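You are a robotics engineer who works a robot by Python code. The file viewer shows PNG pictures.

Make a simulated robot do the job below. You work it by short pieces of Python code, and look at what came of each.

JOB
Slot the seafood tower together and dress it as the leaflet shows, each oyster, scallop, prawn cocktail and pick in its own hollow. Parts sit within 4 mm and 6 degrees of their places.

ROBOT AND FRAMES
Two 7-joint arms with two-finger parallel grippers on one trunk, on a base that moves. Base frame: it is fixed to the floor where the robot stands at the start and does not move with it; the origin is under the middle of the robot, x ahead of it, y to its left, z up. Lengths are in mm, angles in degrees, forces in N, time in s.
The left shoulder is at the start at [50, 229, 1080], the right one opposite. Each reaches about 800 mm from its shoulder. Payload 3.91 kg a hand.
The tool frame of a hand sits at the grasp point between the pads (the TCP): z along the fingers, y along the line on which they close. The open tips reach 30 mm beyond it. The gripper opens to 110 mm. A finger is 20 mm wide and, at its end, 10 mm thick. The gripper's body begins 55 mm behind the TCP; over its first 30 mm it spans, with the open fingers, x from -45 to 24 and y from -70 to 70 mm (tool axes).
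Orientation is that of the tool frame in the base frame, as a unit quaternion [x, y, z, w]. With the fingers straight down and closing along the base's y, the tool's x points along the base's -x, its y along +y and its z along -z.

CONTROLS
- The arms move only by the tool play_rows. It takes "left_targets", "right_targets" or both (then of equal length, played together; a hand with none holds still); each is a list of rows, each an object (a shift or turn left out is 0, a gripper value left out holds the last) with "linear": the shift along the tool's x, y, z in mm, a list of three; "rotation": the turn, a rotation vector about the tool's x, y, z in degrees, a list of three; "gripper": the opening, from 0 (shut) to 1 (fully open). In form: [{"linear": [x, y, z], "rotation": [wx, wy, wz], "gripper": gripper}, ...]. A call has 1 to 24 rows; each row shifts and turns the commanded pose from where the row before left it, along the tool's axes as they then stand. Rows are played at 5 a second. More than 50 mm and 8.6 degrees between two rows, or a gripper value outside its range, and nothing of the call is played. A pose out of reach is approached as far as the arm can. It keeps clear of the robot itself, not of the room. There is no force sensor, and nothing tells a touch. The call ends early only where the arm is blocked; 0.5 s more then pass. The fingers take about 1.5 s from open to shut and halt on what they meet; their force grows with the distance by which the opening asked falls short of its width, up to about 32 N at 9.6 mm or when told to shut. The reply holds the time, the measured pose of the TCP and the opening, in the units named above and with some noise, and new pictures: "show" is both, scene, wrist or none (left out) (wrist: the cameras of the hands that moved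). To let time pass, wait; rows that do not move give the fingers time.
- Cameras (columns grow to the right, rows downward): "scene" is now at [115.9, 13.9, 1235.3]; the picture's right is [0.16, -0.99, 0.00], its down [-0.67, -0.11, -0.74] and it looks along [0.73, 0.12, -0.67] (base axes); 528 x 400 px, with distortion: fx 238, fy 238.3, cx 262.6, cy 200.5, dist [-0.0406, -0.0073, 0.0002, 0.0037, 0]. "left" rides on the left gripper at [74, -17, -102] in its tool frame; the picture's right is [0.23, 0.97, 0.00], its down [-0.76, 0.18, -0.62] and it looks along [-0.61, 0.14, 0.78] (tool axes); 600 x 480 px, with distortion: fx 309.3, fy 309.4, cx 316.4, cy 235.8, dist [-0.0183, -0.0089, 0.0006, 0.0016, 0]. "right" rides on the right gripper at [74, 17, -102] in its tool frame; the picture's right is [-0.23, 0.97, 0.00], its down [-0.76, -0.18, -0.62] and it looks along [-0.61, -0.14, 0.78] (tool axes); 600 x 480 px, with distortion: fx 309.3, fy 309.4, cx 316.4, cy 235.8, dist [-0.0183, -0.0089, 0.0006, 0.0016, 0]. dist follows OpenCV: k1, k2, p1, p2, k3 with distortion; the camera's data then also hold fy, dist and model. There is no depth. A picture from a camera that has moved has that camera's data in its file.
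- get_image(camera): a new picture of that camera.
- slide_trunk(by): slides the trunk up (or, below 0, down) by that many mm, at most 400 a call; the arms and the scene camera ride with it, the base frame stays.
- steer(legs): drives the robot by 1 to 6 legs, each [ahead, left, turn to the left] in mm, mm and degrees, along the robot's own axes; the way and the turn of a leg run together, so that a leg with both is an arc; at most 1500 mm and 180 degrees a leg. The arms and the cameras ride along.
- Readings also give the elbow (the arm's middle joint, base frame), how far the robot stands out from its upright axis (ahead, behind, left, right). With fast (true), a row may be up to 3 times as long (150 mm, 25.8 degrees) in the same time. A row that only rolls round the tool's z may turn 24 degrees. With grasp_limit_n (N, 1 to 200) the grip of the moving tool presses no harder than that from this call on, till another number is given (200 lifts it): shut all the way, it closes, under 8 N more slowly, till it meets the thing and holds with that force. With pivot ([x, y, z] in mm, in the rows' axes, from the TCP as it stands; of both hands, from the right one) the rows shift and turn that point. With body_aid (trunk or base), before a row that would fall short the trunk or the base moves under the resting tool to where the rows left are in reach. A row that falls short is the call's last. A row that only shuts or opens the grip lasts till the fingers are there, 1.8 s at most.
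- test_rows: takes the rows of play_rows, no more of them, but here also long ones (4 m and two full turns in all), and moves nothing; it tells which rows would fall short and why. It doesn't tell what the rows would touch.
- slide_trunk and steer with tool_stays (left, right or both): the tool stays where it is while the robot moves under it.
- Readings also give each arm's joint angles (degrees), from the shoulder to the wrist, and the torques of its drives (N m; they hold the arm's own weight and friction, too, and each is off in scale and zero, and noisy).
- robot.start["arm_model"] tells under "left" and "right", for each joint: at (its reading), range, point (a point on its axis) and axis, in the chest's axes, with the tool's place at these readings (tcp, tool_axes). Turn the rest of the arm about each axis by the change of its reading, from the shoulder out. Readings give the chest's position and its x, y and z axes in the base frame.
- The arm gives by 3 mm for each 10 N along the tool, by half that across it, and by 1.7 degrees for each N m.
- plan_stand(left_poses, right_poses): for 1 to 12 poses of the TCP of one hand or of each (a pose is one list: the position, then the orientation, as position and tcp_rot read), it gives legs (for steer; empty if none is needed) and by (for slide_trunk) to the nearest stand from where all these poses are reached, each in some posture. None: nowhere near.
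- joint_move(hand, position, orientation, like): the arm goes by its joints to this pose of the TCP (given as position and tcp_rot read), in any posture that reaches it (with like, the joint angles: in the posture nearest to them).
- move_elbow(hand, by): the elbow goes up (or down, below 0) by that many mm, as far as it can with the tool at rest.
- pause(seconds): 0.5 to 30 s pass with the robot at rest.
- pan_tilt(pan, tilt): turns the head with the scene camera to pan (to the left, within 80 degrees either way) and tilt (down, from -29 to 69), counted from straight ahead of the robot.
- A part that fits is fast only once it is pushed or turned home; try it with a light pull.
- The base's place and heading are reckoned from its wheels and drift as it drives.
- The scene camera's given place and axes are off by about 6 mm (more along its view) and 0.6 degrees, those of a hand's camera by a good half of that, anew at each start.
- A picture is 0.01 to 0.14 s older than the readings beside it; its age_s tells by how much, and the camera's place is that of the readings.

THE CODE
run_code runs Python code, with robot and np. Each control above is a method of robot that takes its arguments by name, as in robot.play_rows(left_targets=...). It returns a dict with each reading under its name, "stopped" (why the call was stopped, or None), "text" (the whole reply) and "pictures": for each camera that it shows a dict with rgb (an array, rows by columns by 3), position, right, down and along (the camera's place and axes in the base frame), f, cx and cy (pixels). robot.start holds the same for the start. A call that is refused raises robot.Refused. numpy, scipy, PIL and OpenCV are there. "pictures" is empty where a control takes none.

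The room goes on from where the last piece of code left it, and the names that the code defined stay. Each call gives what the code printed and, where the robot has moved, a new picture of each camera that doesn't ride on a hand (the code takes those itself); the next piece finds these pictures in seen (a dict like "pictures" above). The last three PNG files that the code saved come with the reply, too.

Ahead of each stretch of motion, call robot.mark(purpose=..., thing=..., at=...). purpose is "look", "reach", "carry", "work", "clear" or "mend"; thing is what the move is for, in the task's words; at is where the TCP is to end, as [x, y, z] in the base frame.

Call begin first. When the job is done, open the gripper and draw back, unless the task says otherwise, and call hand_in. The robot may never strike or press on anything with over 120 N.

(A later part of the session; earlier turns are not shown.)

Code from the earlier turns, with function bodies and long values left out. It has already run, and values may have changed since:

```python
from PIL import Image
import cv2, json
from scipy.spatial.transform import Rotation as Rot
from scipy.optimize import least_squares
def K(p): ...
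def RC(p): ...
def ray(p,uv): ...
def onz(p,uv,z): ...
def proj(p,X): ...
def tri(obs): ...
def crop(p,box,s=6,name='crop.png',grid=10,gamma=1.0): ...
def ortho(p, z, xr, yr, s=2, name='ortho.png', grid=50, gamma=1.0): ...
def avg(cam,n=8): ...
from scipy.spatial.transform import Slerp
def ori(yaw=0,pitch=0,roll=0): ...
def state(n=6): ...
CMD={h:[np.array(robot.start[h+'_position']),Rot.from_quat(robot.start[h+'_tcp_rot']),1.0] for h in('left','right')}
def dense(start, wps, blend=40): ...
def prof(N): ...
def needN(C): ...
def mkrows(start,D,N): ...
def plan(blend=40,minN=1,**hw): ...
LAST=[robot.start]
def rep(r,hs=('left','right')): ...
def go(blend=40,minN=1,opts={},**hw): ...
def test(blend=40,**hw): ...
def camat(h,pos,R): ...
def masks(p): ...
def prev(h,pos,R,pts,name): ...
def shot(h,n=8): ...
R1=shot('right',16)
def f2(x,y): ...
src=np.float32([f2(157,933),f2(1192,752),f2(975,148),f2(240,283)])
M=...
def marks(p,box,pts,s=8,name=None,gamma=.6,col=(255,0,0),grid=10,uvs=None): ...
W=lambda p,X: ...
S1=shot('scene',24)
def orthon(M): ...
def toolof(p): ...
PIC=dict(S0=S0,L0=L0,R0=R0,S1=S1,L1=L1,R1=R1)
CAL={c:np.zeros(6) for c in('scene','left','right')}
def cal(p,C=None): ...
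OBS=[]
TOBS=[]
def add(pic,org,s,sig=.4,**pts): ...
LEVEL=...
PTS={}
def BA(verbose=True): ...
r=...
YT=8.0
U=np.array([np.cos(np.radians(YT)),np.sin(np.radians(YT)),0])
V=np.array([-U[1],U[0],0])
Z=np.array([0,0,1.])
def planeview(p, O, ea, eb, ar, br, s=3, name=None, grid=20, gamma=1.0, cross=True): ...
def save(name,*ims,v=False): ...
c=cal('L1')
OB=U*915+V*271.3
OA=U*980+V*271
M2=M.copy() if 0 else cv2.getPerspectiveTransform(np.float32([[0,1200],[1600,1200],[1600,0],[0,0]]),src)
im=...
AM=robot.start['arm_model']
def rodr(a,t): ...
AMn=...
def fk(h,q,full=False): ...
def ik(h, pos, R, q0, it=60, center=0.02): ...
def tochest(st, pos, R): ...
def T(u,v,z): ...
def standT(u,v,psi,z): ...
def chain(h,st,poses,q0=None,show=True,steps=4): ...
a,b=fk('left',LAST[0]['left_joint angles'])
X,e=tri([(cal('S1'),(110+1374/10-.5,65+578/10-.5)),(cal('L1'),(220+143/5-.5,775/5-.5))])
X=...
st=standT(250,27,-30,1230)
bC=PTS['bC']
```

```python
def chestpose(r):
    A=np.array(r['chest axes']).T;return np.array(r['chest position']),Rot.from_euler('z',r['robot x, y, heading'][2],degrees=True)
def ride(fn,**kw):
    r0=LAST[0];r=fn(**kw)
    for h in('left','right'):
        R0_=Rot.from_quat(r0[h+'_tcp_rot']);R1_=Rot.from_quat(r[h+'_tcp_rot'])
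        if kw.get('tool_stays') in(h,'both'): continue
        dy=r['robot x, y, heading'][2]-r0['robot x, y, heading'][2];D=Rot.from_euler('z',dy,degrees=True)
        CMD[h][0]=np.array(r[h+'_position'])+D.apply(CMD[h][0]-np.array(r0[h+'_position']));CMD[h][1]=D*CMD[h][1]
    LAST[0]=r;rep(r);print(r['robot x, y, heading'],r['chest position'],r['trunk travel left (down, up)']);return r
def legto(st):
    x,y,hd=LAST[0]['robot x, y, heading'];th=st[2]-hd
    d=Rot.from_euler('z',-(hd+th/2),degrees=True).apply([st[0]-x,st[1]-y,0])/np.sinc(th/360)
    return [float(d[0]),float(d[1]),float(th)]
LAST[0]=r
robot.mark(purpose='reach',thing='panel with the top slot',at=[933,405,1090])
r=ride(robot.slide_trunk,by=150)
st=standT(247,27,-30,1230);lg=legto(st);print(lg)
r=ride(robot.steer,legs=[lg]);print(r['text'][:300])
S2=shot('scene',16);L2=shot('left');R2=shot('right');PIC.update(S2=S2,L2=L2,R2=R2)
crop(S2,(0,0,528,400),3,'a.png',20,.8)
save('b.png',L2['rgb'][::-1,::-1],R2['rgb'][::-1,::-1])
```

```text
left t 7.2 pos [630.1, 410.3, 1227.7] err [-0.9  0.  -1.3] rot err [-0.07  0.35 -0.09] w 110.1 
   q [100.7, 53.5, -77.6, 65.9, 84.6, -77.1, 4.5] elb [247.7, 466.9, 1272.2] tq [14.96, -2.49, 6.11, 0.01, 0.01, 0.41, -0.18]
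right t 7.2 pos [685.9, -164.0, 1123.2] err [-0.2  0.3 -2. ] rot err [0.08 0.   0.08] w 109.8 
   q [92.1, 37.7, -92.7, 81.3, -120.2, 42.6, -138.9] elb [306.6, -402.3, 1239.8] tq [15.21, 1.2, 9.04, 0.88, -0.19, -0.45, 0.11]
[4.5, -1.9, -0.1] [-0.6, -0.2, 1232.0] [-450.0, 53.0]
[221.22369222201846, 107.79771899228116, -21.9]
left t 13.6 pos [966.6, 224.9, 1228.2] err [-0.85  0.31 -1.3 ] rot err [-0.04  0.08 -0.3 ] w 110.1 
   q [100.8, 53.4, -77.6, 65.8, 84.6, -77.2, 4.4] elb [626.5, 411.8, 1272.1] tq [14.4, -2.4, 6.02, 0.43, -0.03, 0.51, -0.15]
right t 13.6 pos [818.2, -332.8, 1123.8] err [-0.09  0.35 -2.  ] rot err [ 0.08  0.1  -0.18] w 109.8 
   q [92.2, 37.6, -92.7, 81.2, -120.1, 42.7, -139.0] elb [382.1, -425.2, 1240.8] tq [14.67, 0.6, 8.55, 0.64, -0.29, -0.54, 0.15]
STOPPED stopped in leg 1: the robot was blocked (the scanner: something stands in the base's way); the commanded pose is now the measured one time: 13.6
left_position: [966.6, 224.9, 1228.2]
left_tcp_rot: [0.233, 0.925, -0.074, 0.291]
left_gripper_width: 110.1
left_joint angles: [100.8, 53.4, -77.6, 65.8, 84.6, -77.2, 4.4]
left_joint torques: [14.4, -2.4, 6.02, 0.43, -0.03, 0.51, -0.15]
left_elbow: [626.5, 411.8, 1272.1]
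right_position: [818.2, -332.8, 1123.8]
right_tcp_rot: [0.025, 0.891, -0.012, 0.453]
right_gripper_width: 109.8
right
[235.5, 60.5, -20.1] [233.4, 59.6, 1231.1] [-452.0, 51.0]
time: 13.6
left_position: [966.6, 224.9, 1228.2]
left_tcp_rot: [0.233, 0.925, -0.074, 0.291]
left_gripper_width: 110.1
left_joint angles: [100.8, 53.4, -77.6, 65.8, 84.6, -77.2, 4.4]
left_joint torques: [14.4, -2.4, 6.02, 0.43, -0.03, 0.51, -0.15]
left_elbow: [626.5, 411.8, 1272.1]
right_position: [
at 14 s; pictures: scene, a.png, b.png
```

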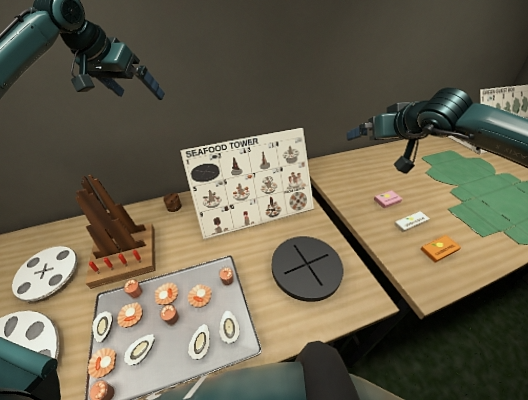

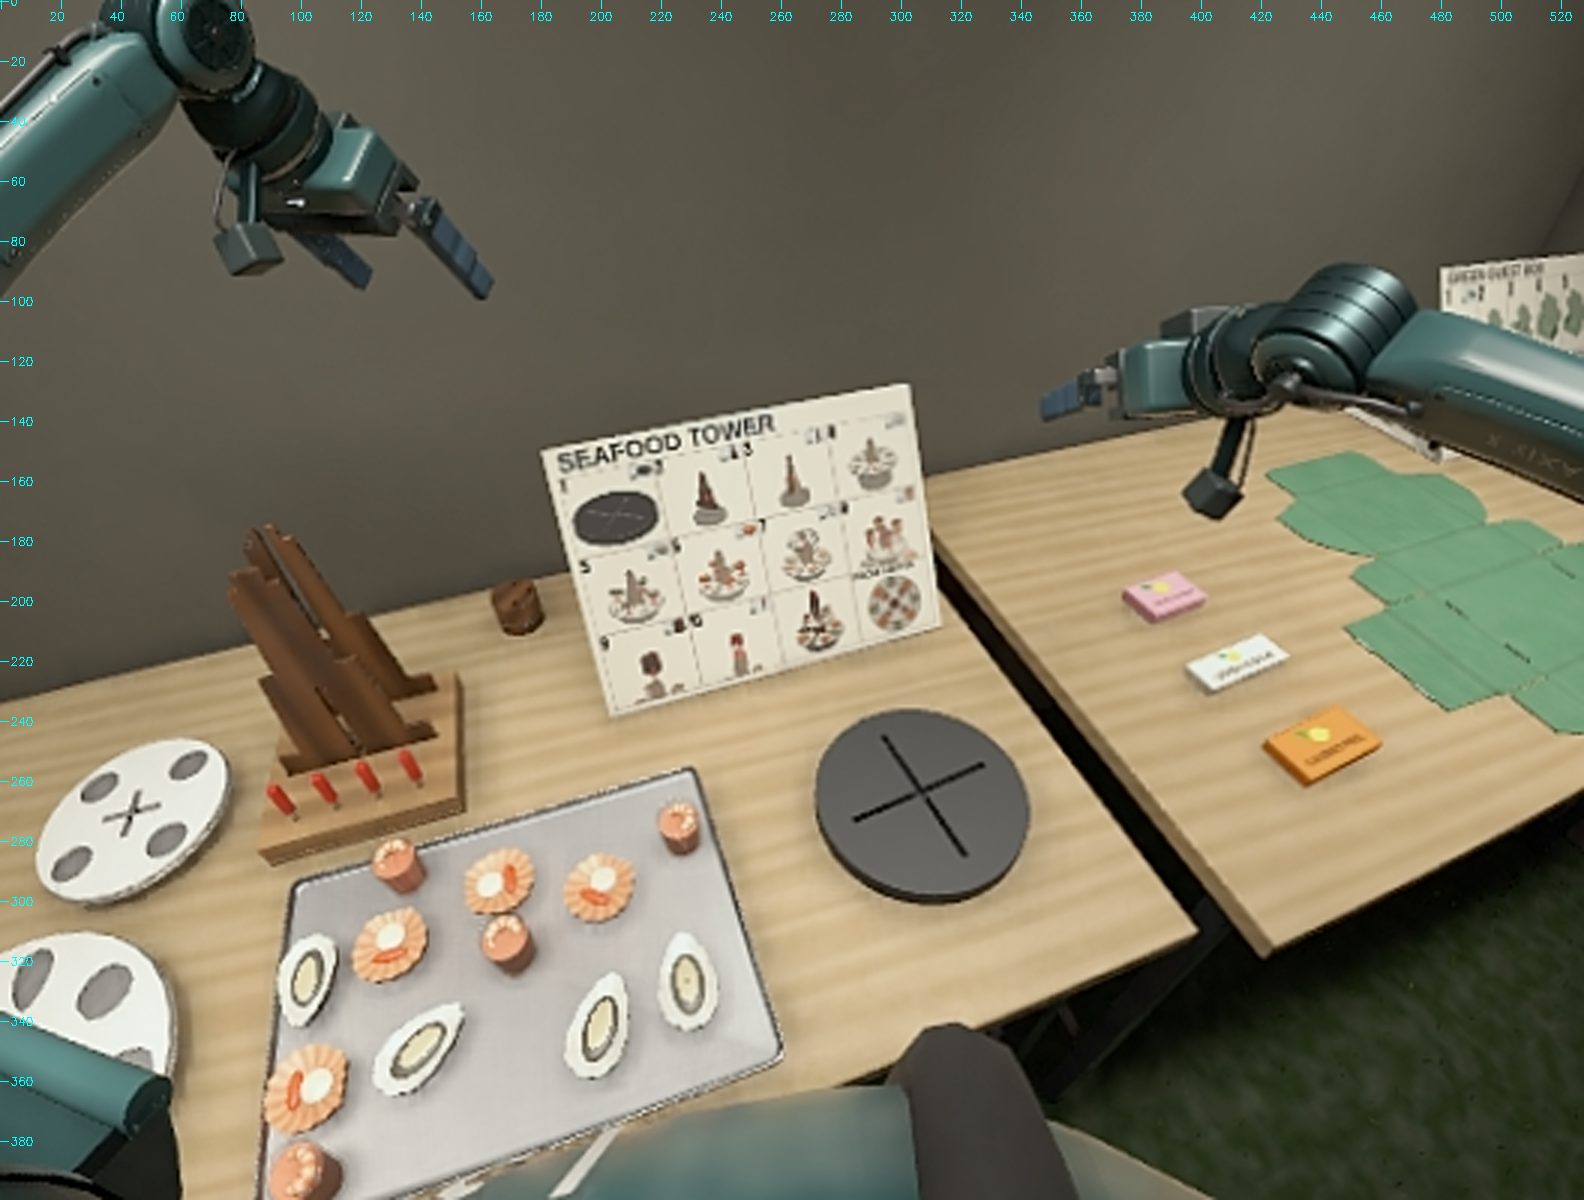

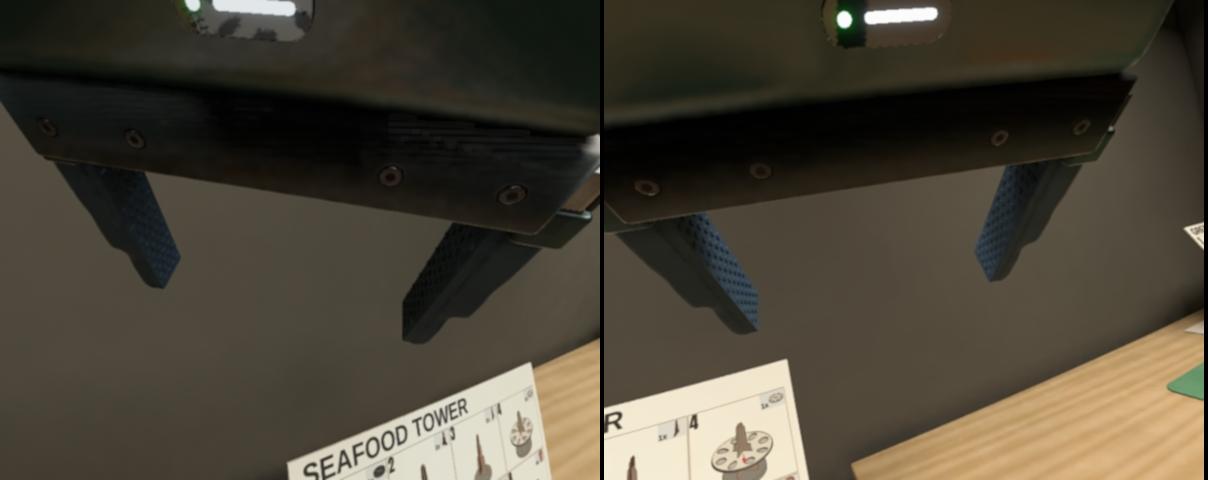

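```python
def sync(hs=('left','right')):
    for h in hs: CMD[h][0]=np.array(LAST[0][h+'_position']);CMD[h][1]=Rot.from_quat(LAST[0][h+'_tcp_rot'])
sync()
def curstand(): r=LAST[0];return (r['chest position'][0],r['chest position'][1],r['robot x, y, heading'][2],r['chest position'][2])
_=chain('left',curstand(),[('preA',T(981,271,1080),ori(-82,0)),('A',T(981,271,1005),ori(-82,0)),('out',T(981,110,1060),ori(-82,0))])
c=cal('S2');allp=np.array(list(PTS.values()))
marks(c,(0,165,180,305),allp,8,'a.png',.8)
marks(c,(175,120,350,305),allp,7,'b.png',.8)
marks(c,(80,250,270,400),allp,7,'c.png',1)
```

```text
preA       err   0.0 margin   20 q [ 93.  51. -85.  34.  85. -95. -79.] elbow(chest) [259. 458.  12.]
A          err   0.0 margin   27 q [ 82.  51. -80.  34.  84. -88. -79.] elbow(chest) [258. 458. -25.]
out        err   0.0 margin   21 q [ 90.  34. -82.  32.  83. -94. -65.] elbow(chest) [317. 388.   1.]
at 14 s; pictures: a.png, b.png, c.png
```

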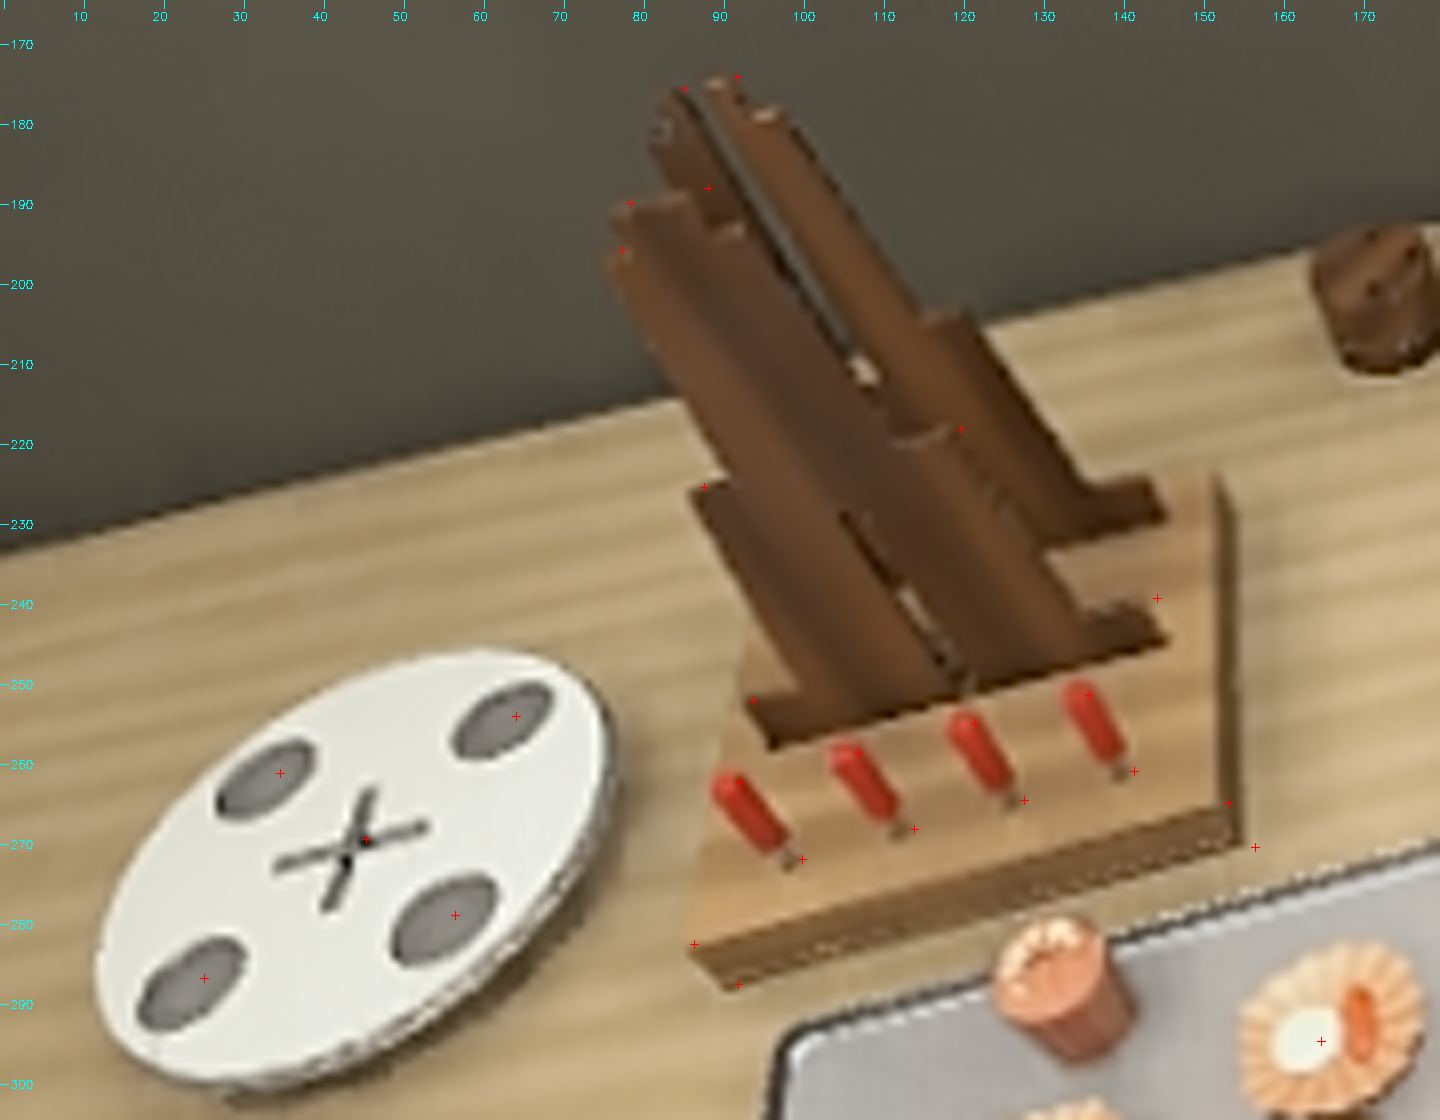

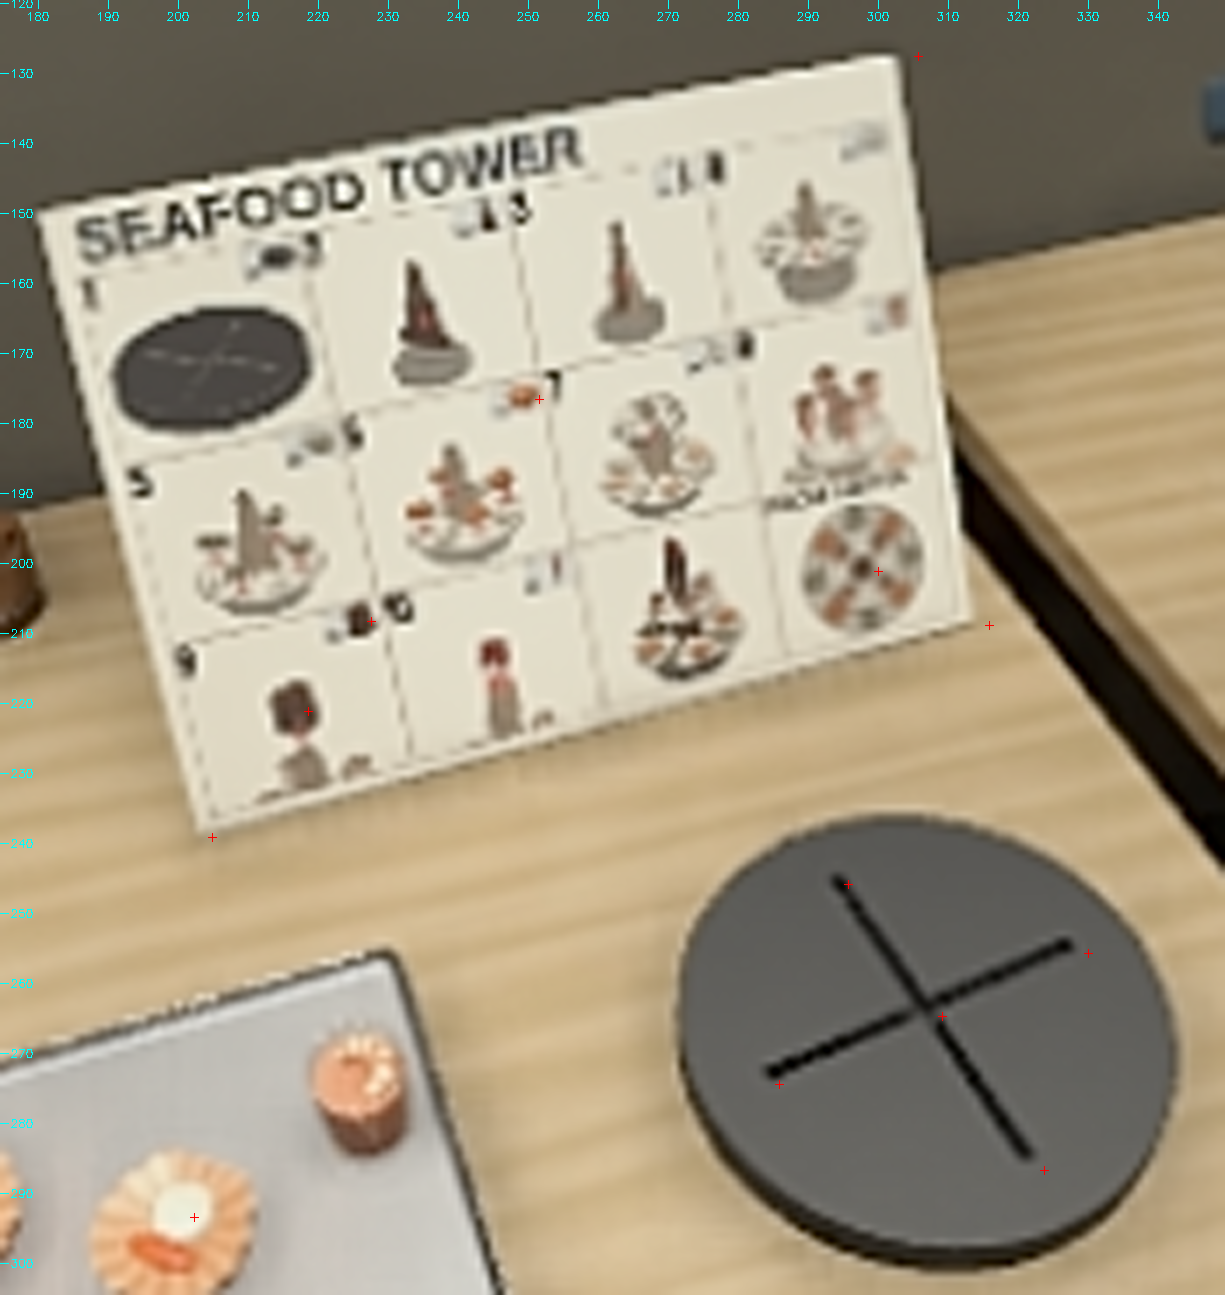

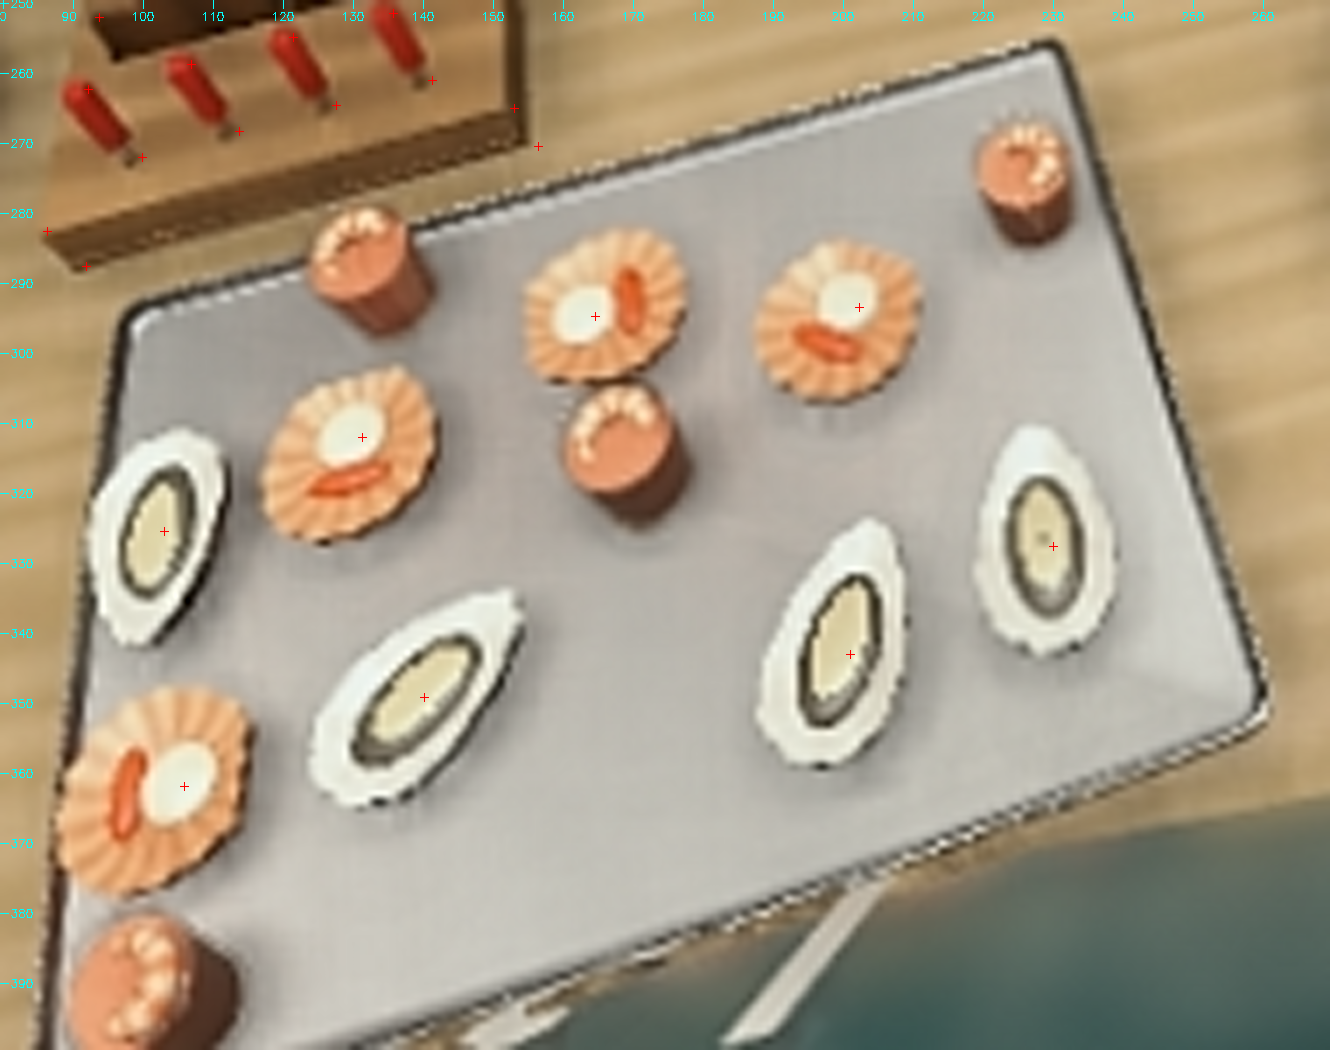

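```python
add('S2',(0,165),8,.35,rFLt=(686,950),rFLb=(727,992),rFRt=(1220,805),rFRb=(1242,845),ph1=(790,861),ph2=(900,830),ph3=(1011,801),ph4=(1120,772),
 pt1=(729,789),pt2=(846,757),pt3=(963,726),pt4=(1080,695),sFL=(191,984),sFR=(444,920),sBL=(265,780),sBR=(502,720),sC=(351,847),
 BtL=(610,210),BtR=(692,195),B1L=(688,492),B1R=(948,431),BfL=(744,700),BfR=(1143,603),ApL=(672,93),ApR=(720,82))
add('S2',(175,120),7,.35,lTR=(897,54),lBL=(198,833),lBR=(973,620),lab=(862,567),l9=(294,706),l6i=(523,396),l9i=(360,619),bC=(927,1007),bF=(836,875),bN=(1030,1160),bL=(765,1075),bR=(1074,943))
add('S2',(80,250),7,.35,o1=(1045,538),o2=(841,645),o3=(417,692),o4=(157,531),s1=(848,300),s2=(583,314),s3=(352,433),s4=(179,783))
st=curstand()
RV=(T(560,-372,925),ori(50,42))
_=chain('right',st,[('view',)+RV,('high',T(560,-372,1110),ori(50,45))])
print(proj(cal(dict(camat('right',*RV),cam='right')),[PTS[k] for k in('bC','bN','bF','bL','bR')]+[PTS['bC']+[0,0,60],PTS['bC']+[0,0,120]]))
t=test(left=[(T(981,271,1085),ori(-82,0),.36)],right=[RV+(1,)])
```

```text
view       err 270.3 margin    1 q [  44.   59.  -60.  100.  -86.   50. -171.] elbow(chest) [ 179. -485. -120.]
high       err 191.3 margin    1 q [  43.   51.  -25.  109.  -88.   82. -171.] elbow(chest) [ 202. -464. -135.]
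[[325.74 108.71]
 [372.78  53.85]
 [297.23 145.24]
 [385.15 118.81]
 [253.98  97.57]
 [335.56 163.9 ]
 [346.15 223.51]]
10 right hand would fall short: row 5, 6, 7, 8, 9, 10 (row 5: joint 7 at its end (1 is at the shoulder); short by 17.0 mm and 3.0 degrees; another posture of the arm reaches the last pose; with body_aid the robot looks for a place from which the rows are in reach)
at 14 s; pictures: scene
```

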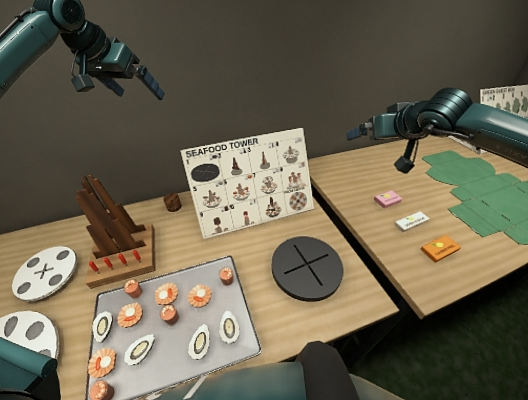

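```python
RV=(T(546,-384,865),ori(52,75,180))
wp=[(T(640,-420,1010),ori(22,64,90),1),RV+(1,)]
_=chain('right',st,[('mid',)+wp[0][:2],('view',)+RV,('high',T(546,-384,1070),ori(52,80,180))])
print(proj(cal(dict(camat('right',*RV),cam='right')),[PTS[k] for k in('bC','bN','bF','bL','bR')]+[PTS['bC']+[0,0,60],PTS['bC']+[0,0,120]]))
t=test(left=[(T(981,271,1085),ori(-82,0),.36)],right=wp)
```

```text
mid        err   0.0 margin   43 q [  62.   61.  -79.  101.  -97.   15. -100.] elbow(chest) [ 198. -491.  -76.]
view       err   0.0 margin   63 q [  24.   51.  -50.   76.  -32.   51. -109.] elbow(chest) [ 147. -460. -183.]
high       err   0.0 margin   42 q [ 31.  68. -40. 102. -31.  46. -85.] elbow(chest) [ 129. -511. -105.]
[[338.02 140.27]
 [291.31 192.06]
 [374.03  97.17]
 [280.31 125.45]
 [408.69 157.75]
 [326.45  82.25]
 [309.95   0.17]]
22 every row is in reach
at 14 s; pictures: scene
```

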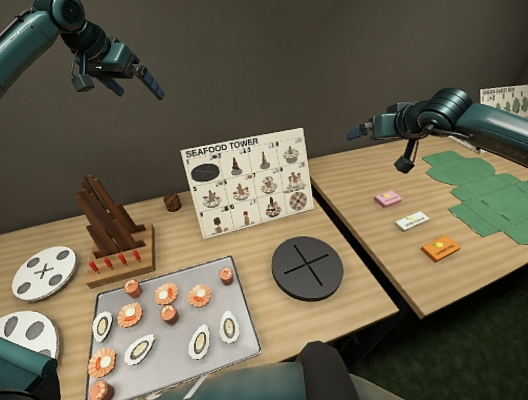

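```python
RV=(T(546,-384,868),ori(52,79,180))
robot.mark(purpose='reach',thing='panel with the top slot',at=[float(a) for a in T(981,271,1085)])
r=go(blend=80,left=[(T(981,271,1085),ori(-82,0),.36)],right=[(T(640,-420,1010),ori(22,64,90),1),RV+(1,)])
S3=shot('scene',16);L3=shot('left');R3=shot('right');PIC.update(S3=S3,L3=L3,R3=R3)
marks(cal('L3'),(100,0,600,320),allp,3,'a.png',.8,grid=20)
marks(cal('R3'),(100,0,600,320),allp,3,'b.png',.8,grid=20)
```

```text
left t 18.7 pos [933.3, 407.5, 1085.0] err [-0.44  2.61  0.  ] rot err [0.08 0.09 0.03] w 40.1 
   q [92.9, 51.6, -83.3, 34.3, 83.5, -96.5, -79.1] elb [633.3, 399.8, 1244.4] tq [13.93, -1.74, 3.68, 0.34, -0.04, 0.04, -0.17]
right t 18.7 pos [595.3, -305.6, 867.3] err [ 1.17 -1.33 -0.7 ] rot err [ 0.14 -0.01  0.07] w 109.8 
   q [30.0, 51.8, -60.7, 72.9, -19.2, 52.9, -118.6] elb [225.3, -427.2, 1058.0] tq [8.93, 7.91, 6.97, 3.69, 0.67, 0.44, 0.11]
at 19 s; pictures: scene, a.png, b.png
```

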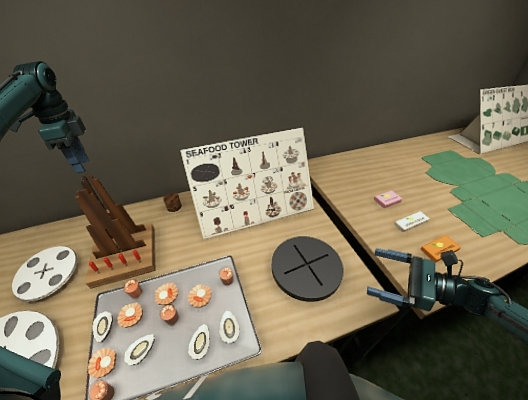

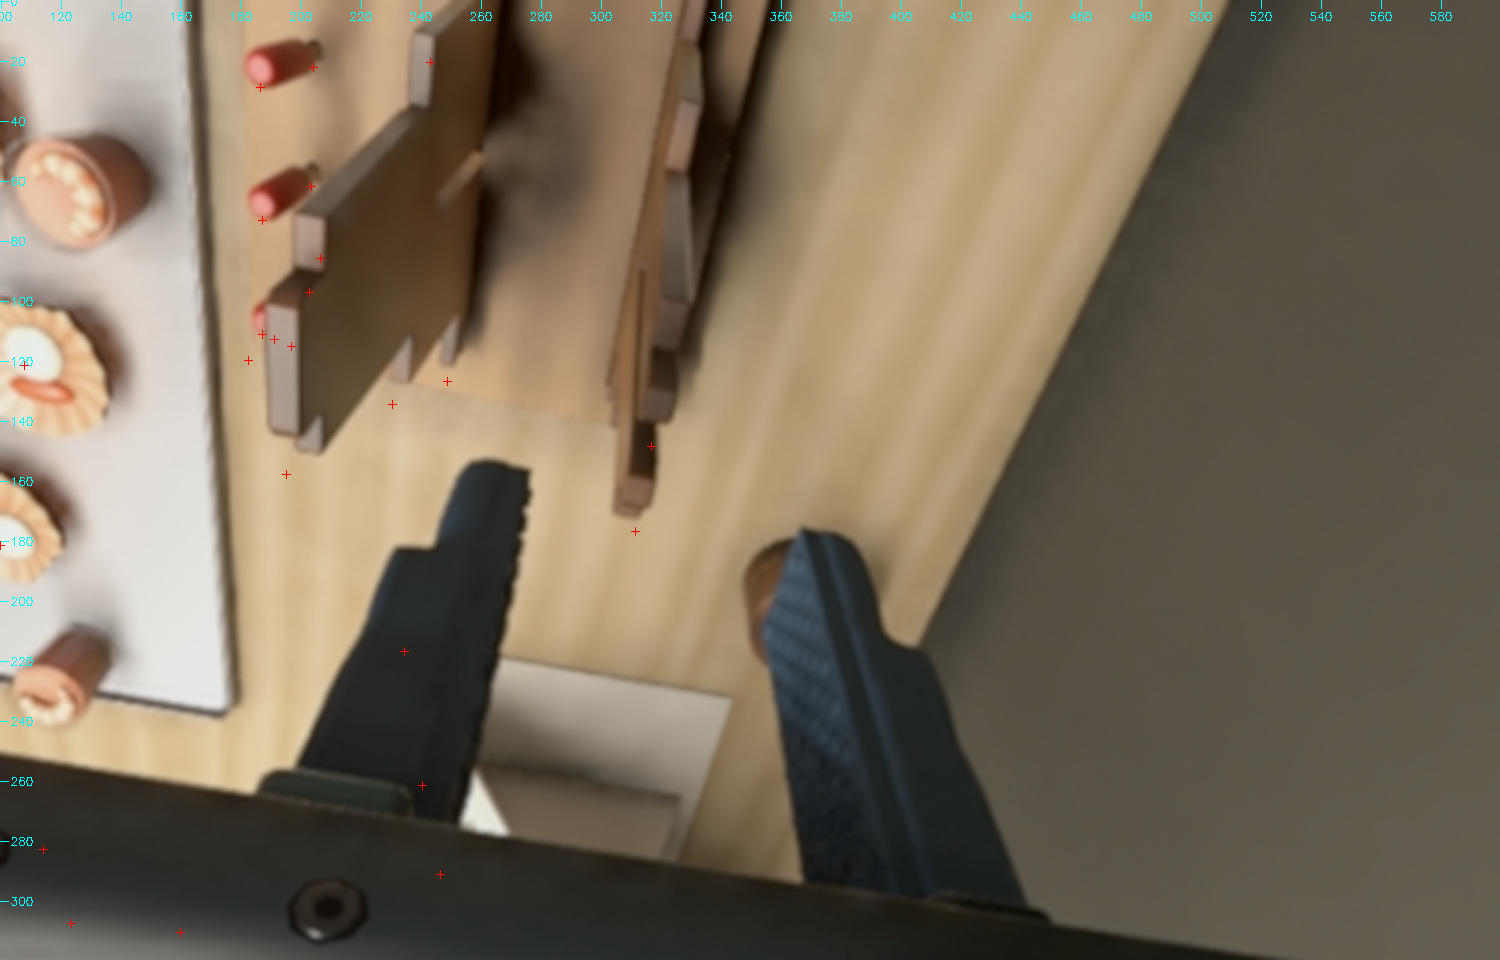

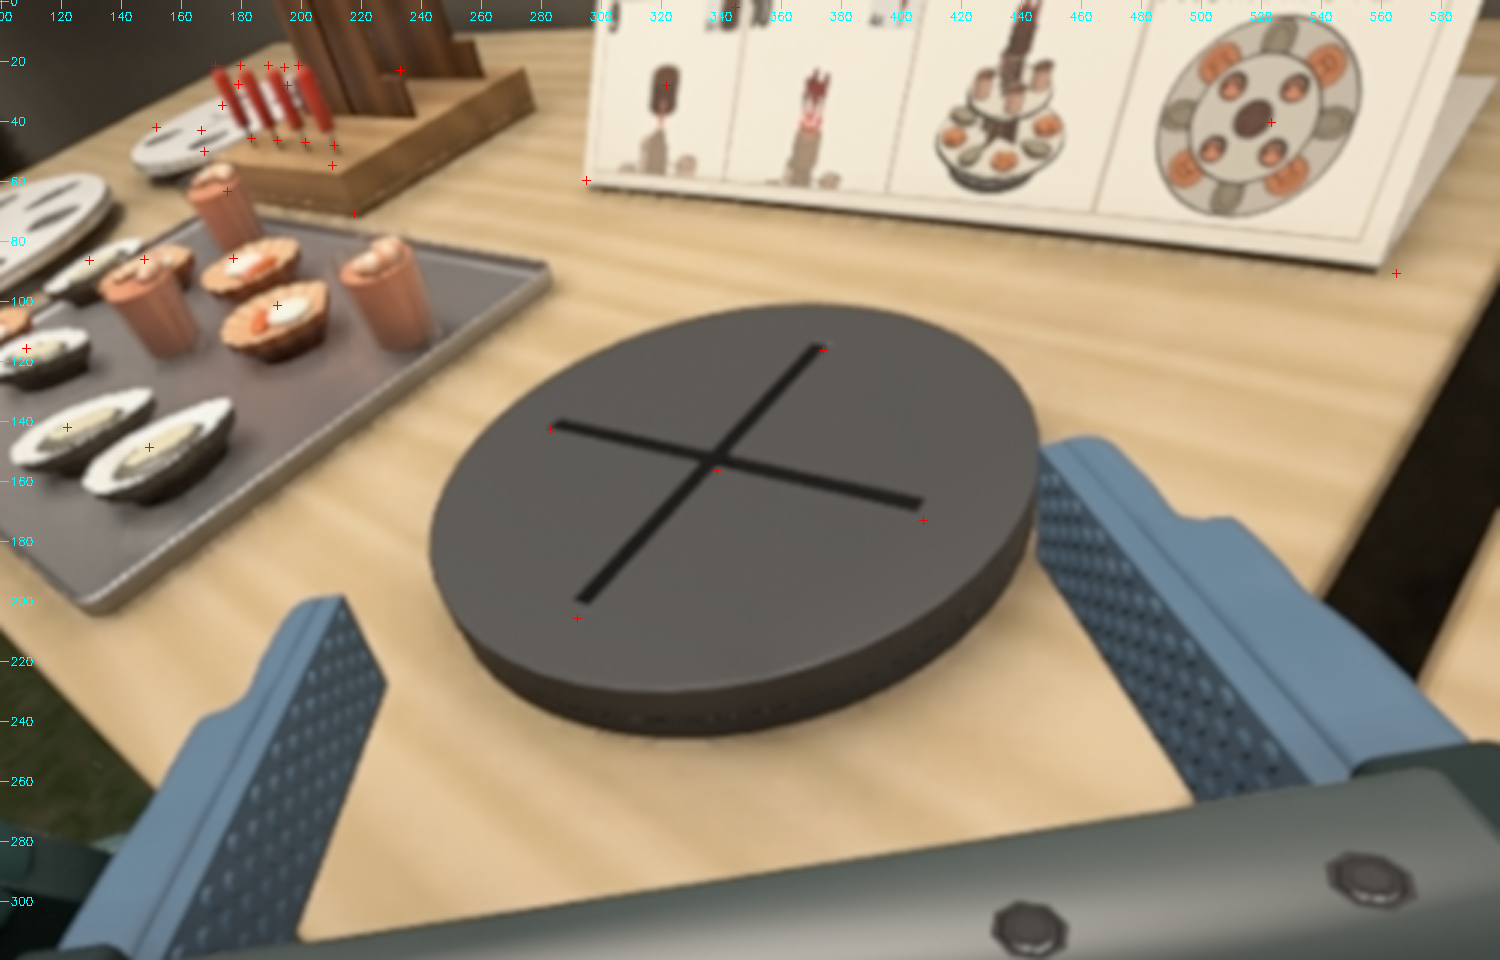

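```python
add('L3',(100,0),3,.7,BtL=(284,305),BtR=(285,434),B1L=(423,33),B1R=(401,382),BfR=(449,366),B2L=(311,215),ApL=(655,405),ApR=(637,490),pt2=(265,67),pt3=(266,202),ph2=(315,50),ph3=(312,172),s2=(30,352))
add('R3',(100,0),3,.45,bC=(717,459),bF=(819,345),bN=(583,602),bL=(556,423),bR=(921,504),lBL=(587,185),lBR=(1378,266),lab=(1253,119),l9=(664,90),rFRb=(357,214),pt1=(219,76),pt2=(245,76),pt3=(272,75),pt4=(303,75),ph4=(335,147),ph3=(307,144))
add('R3',(100,0),3,1.,o1=(160,451),o2=(83,428),s1=(288,310),s2=(243,265))
for X,q in[((10,-20.05,30),(532,468)),((10,20.05,30),(802,528)),((-10,20.05,30),(761,630))]: TOBS.append(('L3','L3',np.array(X,float),np.array([100+q[0]/3-.5,q[1]/3-.5]),.8))
STAND={k:0 for k in('S0','L0','R0','S1','L1','R1')};STAND.update({k:1 for k in('S2','L2','R2','S3','L3','R3')})
for k in PIC: PIC[k]['stand']=STAND[k]
CUR=[1];DRIFT={0:np.zeros(3),1:np.zeros(3)};PIV=np.array([700,100,0.])
def stT(s,Dr=None):
    d=(Dr or DRIFT)[s];return Rot.from_euler('z',d[2],degrees=True).as_matrix(),np.array([d[0],d[1],0])
def cal(p,C=None,Dr=None):
    if isinstance(p,str):p=PIC[p]
    c=(C or CAL)[p['cam']];q=dict(p);R=orthon(RC(p))
    pos=np.array(p['position'])+R@c[:3];A=R@rodr(c[3:6]/(np.linalg.norm(c[3:6])+1e-12),np.radians(np.linalg.norm(c[3:6])))
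    Rs,ts=stT(p.get('stand',CUR[0]),Dr);q['position']=Rs@(pos-PIV)+PIV+ts;A=Rs@A
    q['right'],q['down'],q['along']=A.T;return q
def BA(verbose=True,thr=1.0):
    names=sorted({o[1] for o in OBS if sum(q[1]==o[1] for q in OBS)>1});idx={n:i for i,n in enumerate(names)}
    X0=np.array([tri([(cal(o[0]),o[2]) for o in OBS if o[1]==n])[0] for n in names])
    cams=['scene','left','right'];pics=sorted({o[0] for o in OBS}|{o[0] for o in TOBS})
    grp={pc:[o for o in OBS if o[0]==pc and o[1] in idx] for pc in pics}
    TW=[toolof(PIC[o[1]]) for o in TOBS];fs=[s for s in sorted(DRIFT) if s!=CUR[0]];n0=21+3*len(fs)
    def res(x,det=False):
        C={c:x[6*i:6*i+6] for i,c in enumerate(cams)};dz=x[18];dx=x[19];dy=x[20];X=x[n0:].reshape(-1,3);out=[];D=[]
        Dr={s:x[21+3*i:24+3*i] for i,s in enumerate(fs)};Dr[CUR[0]]=np.zeros(3)
        P={pc:cal(pc,C,Dr) for pc in pics}
        for pc in pics:
            g=grp[pc]
            if g:
                e=proj(P[pc],X[[idx[o[1]] for o in g]])-np.array([o[2] for o in g]);out.append((e/np.array([o[3] for o in g])[:,None]).ravel())
                if det:D+=[(pc,o[1],q) for o,q in zip(g,e)]
        for o,(t,R) in zip(TOBS,TW):
            Y=o[2]+np.array([np.sign(o[2][0])*dx,np.sign(o[2][1])*dy,dz]);Rs,ts=stT(PIC[o[1]]['stand'],Dr)
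            e=proj(P[o[0]],Rs@(t+R.apply(Y)-PIV)+PIV+ts)-o[3];out.append(e/o[4]);D.append((o[0],str(o[2]),e))
        for c in cams: out.append(C[c]/(np.array([4,4,7,.6,.6,.6]) if c=='scene' else np.array([3,3,4,.4,.4,.4])))
        out.append([dz/.7,dx/.4,dy/.4])
        for s in fs: out.append(Dr[s]/[30,30,3])
        for L in LEVEL:
            z=X[[idx[n] for n in L if n in idx],2]
            if len(z)>1: out.append((z-z.mean())/.4)
        return D if det else np.concatenate(out)
    s=least_squares(res,np.r_[np.concatenate([CAL[c] for c in cams]),0,0,0,np.concatenate([DRIFT[k] for k in fs]),X0.ravel()],loss='soft_l1',f_scale=2,x_scale='jac',max_nfev=25)
    cov=np.linalg.pinv(s.jac.T@s.jac);sd=np.sqrt(np.diag(cov))
    for i,c in enumerate(cams): CAL[c]=s.x[6*i:6*i+6].copy();print(c,CAL[c],'+-',sd[6*i:6*i+6])
    for i,k in enumerate(fs): DRIFT[k]=s.x[21+3*i:24+3*i].copy()
    DRIFT[CUR[0]]=np.zeros(3)
    print('finger',s.x[18:21],'cost',s.cost,len(s.fun)-len(s.x),DRIFT)
    for n in names: PTS[n]=s.x[n0+3*idx[n]:n0+3+3*idx[n]].copy()
    for pc,n,e in res(s.x,True):
        if np.abs(e).max()>thr: print('  resid',pc,n,e)
    if verbose:
        for n in (names if verbose is True else verbose): print(n,PTS[n],'+-',sd[n0+3*idx[n]:n0+3+3*idx[n]],'uv',round(PTS[n]@U,1),round(PTS[n]@V,1))
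BA()
print(toolof(L3)[0],toolof(R3)[0])
def W(p,X): t,R=toolof(p);return t+R.apply(X)
def tipsof(w): return np.array([[x,s*y,30] for x in(-10,10) for y in(w/2,w/2+10) for s in(-1,1)],float)
save('a.png',marks(cal('S3'),(30,110,120,200),W(L3,tipsof(40.1)),8),marks(cal('S3'),(360,230,470,320),W(R3,tipsof(109.8)),8))
```

```text
scene [-1.14 -4.26  0.24 -0.28 -0.89  0.32] +- [1.08 0.98 0.7  0.07 0.07 0.04]
left [ 0.42  2.49  4.81  0.11 -0.37 -0.02] +- [0.23 0.4  0.52 0.06 0.05 0.07]
right [-5.52  0.01 -0.98  0.18  0.01  0.03] +- [0.28 0.42 0.5  0.05 0.05 0.05]
finger [-0.85 -0.34  0.63] cost 84.3607938008479 280 {0: array([2.37, 4.87, 0.63]), 1: array([0., 0., 0.])}
  resid R3 ph4 [0.08 1.15]
  resid R3 ph3 [-0.28  1.38]
  resid R3 o2 [-1.44  0.28]
  resid S1 rFRt [-1.06 -0.28]
  resid L1 [-10.  55.  30.] [0.43 1.05]
  resid R1 [-10.  55.  30.] [-0.98 -1.45]
ApL [ 930.13  419.94 1027.77] +- [0.39 0.39 0.5 ] uv 979.5 286.4
ApR [ 932.81  403.91 1027.87] +- [0.41 0.4  0.49] uv 979.9 270.2
B1L [859.57 446.07 911.68] +- [0.52 0.44 0.68] uv 913.3 322.1
B1R [872.49 359.56 911.83] +- [0.58 0.47 0.68] uv 914.0 234.6
B2L [ 865.67  424.57 1012.36] +- [0.41 0.38 0.6 ] uv 916.3 300.0
BfL [852.13 476.06 806.75] +- [1.88 0.96 1.71] uv 910.1 352.8
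BfR [875.21 328.78 805.29] +- [0.77 0.55 0.92] uv 912.4 203.8
BtL [ 867.55  414.26 1028.11] +- [0.38 0.38 0.47] uv 916.8 289.5
BtR [ 870.64  391.49 1027.96] +- [0.4  0.4  0.48] uv 916.7 266.5
bC [ 714.14 -161.44  772.43] +- [0.66 0.59 0.56] uv 684.7 -259.3
bF [ 786.67 -141.86  772.33] +- [0.8  0.61 0.56] uv 759.3 -250.0
bL [696.85 -86.31 771.95] +- [0.69 0.65 0.57] uv 678.1 -182.4
bN [ 640.19 -178.62  772.35] +- [0.55 0.58 0.56] uv 609.1 -266.0
bR [ 732.24 -233.68  772.49] +- [0.7  0.52 0.59] uv 692.6 -333.3
gBL [625.4 739.3 772.5] +- [1.85 2.54 1.43] uv 722.2 645.1
gC [561.35 653.9  772.51] +- [1.53 2.24 1.43] uv 646.9 569.4
gF [614.6  659.99 772.49] +- [1.73 2.2  1.43] uv 700.5 568.0
gFR [496.18 564.33 772.49] +- [1.24 1.82 1.43] uv 569.9 489.8
gL [554.04 705.91 772.49] +- [1.57 2.38 1.43] uv 646.9 621.9
gN [509.62 645.16 772.46] +- [1.39 2.14 1.43] uv 594.5 568.0
gR [570.44 599.35 772.49] +- [1.52 1.95 1.43] uv 648.3 514.1
l6i [1000.43  -37.27  903.98] +- [2.07 0.73 0.88] uv 985.5 -176.1
l9 [918.04  93.04 796.65] +- [1.21 0.94 0.7 ] uv 922.1 -35.6
l9i [941.86  56.12 827.07] +- [1.75 0.95 0.99] uv 940.5 -75.5
lBL [887.07 148.09 751.1 ] +- [1.12 1.05 0.83] uv 899.0 23.2
lBR [ 948.9  -268.93  754.16] +- [1.56 0.47 0.93] uv 902.2 -398.4
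lTR [1093.95 -245.7  1015.81] +- [2.63 0.94 0.74] uv 1049.1 -395.6
lab [ 961.97 -207.26  793.11] +- [1.55 0.55 0.78] uv 923.8 -339.1
o1 [581.27  84.49 769.37] +- [0.77 0.67 0.86] uv 587.4 2.8
o2 [558.47 156.13 769.26] +- [0.69 0.64 0.86] uv 574.8 76.9
o3 [567.31 300.13 769.32] +- [0.86 0.82 0.93] uv 603.6 218.3
o4 [637.78 406.35 769.34] +- [1.03 0.98 0.93] uv 688.1 313.6
ph1 [793.47 453.06 781.77] +- [0.89 0.66 0.72] uv 848.8 338.2
ph2 [800.03 413.73 781.72] +- [0.69 0.52 0.67] uv 849.8 298.4
ph3 [805.95 374.02 781.92] +- [0.66 0.52 0.65] uv 850.2 258.2
ph4 [811.39 334.44 782.09] +- [0.78 0.62 0.67] uv 850.0 218.3
pt1 [793.81 450.77 830.94] +- [0.86 0.66 0.61] uv 848.8 335.9
pt2 [799.37 410.93 830.96] +- [0.61 0.49 0.57] uv 848.8 295.7
pt3 [805.1  371.24 831.1 ] +- [0.62 0.5  0.57] uv 848.9 255.6
pt4 [811.05 331.35 830.89] +- [0.75 0.58 0.58] uv 849.3 215.2
rFLb [764.43 483.54 750.32] +- [0.99 0.74 0.96] uv 824.3 372.5
rFLt [763.28 482.91 781.54] +- [0.85 0.76 0.74] uv 823.1 372.0
rFRb [792.07 296.35 750.43] +- [0.83 0.62 0.85] uv 825.6 183.2
rFRt [791.09 295.83 781.41] +- [0.86 0.83 0.74] uv 824.6 182.9
s1 [682.88 152.03 771.22] +- [0.9  0.69 0.83] uv 697.4 55.5
s2 [695.95 255.17 771.23] +- [0.7  0.62 0.76] uv 724.7 155.8
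s3 [662.21 338.36 771.24] +- [1.   0.83 0.87] uv 702.9 242.9
s4 [549.99 376.17 771.29] +- [0.83 0.91 0.87] uv 597.0 296.0
sBL [875.75 695.76 772.49] +- [1.69 1.58 1.42] uv 964.1 567.1
sBR [889.35 602.55 772.52] +- [1.67 1.22 1.4 ] uv 964.6 472.9
sC [836.86 641.67 772.54] +- [1.49 1.34 1.41] uv 918.0 519.0
sFL [782.83 681.68 772.47] +- [1.32 1.47 1.42] uv 870.1 566.1
sFR [796.36 588.8  772.48] +- [1.3 1.1 1.4] uv 870.6 472.2
[ 934.59  407.88 1086.22] [ 595.77 -305.86  865.86]
at 19 s; pictures: a.png
```

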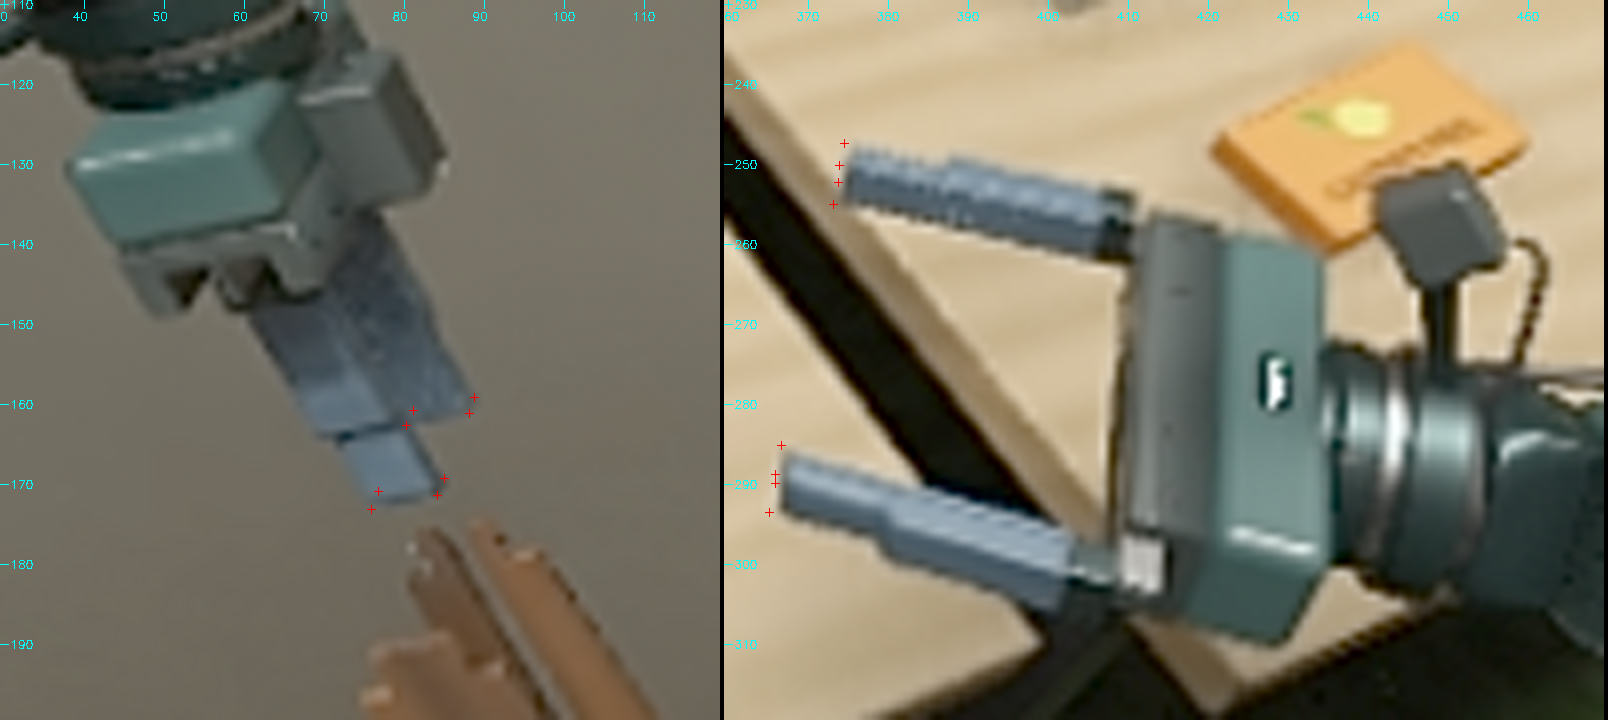

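```python
YT=8.6;U=np.array([np.cos(np.radians(YT)),np.sin(np.radians(YT)),0]);V=np.array([-U[1],U[0],0])
def dirs(y): u=np.array([np.cos(np.radians(y)),np.sin(np.radians(y)),0]);return u,np.array([-u[1],u[0],0])
def true(h):
    p=robot.get_image(camera=h)['pictures'][h];p['cam']=h;return toolof(p)
OFF={}
def upd(*hs):
    for h in hs or('left','right'):
        t,R=true(h);OFF[h]=(t-CMD[h][0],R*CMD[h][1].inv());print(h,'true',t,'off',OFF[h][0],OFF[h][1].as_rotvec(degrees=True))
def w(h,pos,R,g=None,v=45): return (np.array(pos,float)-OFF[h][0],OFF[h][1].inv()*R,g,v)
def grip(h,g,n=1,**kw):
    r=robot.play_rows(**{h+'_targets':[dict(gripper=float(g))]*n},**kw);CMD[h][2]=g;LAST[0]=r;rep(r,[h]);return r
_shot=shot
def shot(h,n=8,name=None):
    p=_shot(h,n);p['stand']=CUR[0]
    if name:PIC[name]=p
    return p
bu,bv=dirs(13.8)
planeview(cal('R3'),PTS['bC'],-bv,bu,(-110,110),(-110,110),5,'a.png',10,.7)
upd()
Atop=(PTS['ApL']+PTS['ApR'])/2
GA=Atop-Z*23
r=go(left=[w('left',GA+Z*35,ori(YT-90),.3,30),w('left',GA,ori(YT-90),.22,25)])
upd('left');L4=shot('left',name='L4');crop(L4,(150,0,500,320),3,'b.png',20,.7)
```

```text
left true [ 934.59  407.88 1086.22] off [0.85 2.99 1.22] [-0.   -0.04  0.12]
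right true [ 595.77 -305.86  865.86] off [ 1.64 -1.59 -2.14] [ 0.04 -0.01  0.09]
left t 20.3 pos [929.7, 410.0, 1003.9] err [-0.91  1.06  0.3 ] rot err [ 0.15  0.13 -0.04] w 24.0 
   q [82.1, 53.1, -82.5, 36.8, 86.0, -87.0, -77.8] elb [631.2, 411.0, 1210.8] tq [13.61, 0.76, 4.07, 0.0, -0.02, 0.02, -0.21]
left true [ 929.81  411.49 1005.13] off [-0.81  2.55  1.53] [ 0.06  0.16 -0.15]
at 20 s; pictures: scene, a.png, b.png
```

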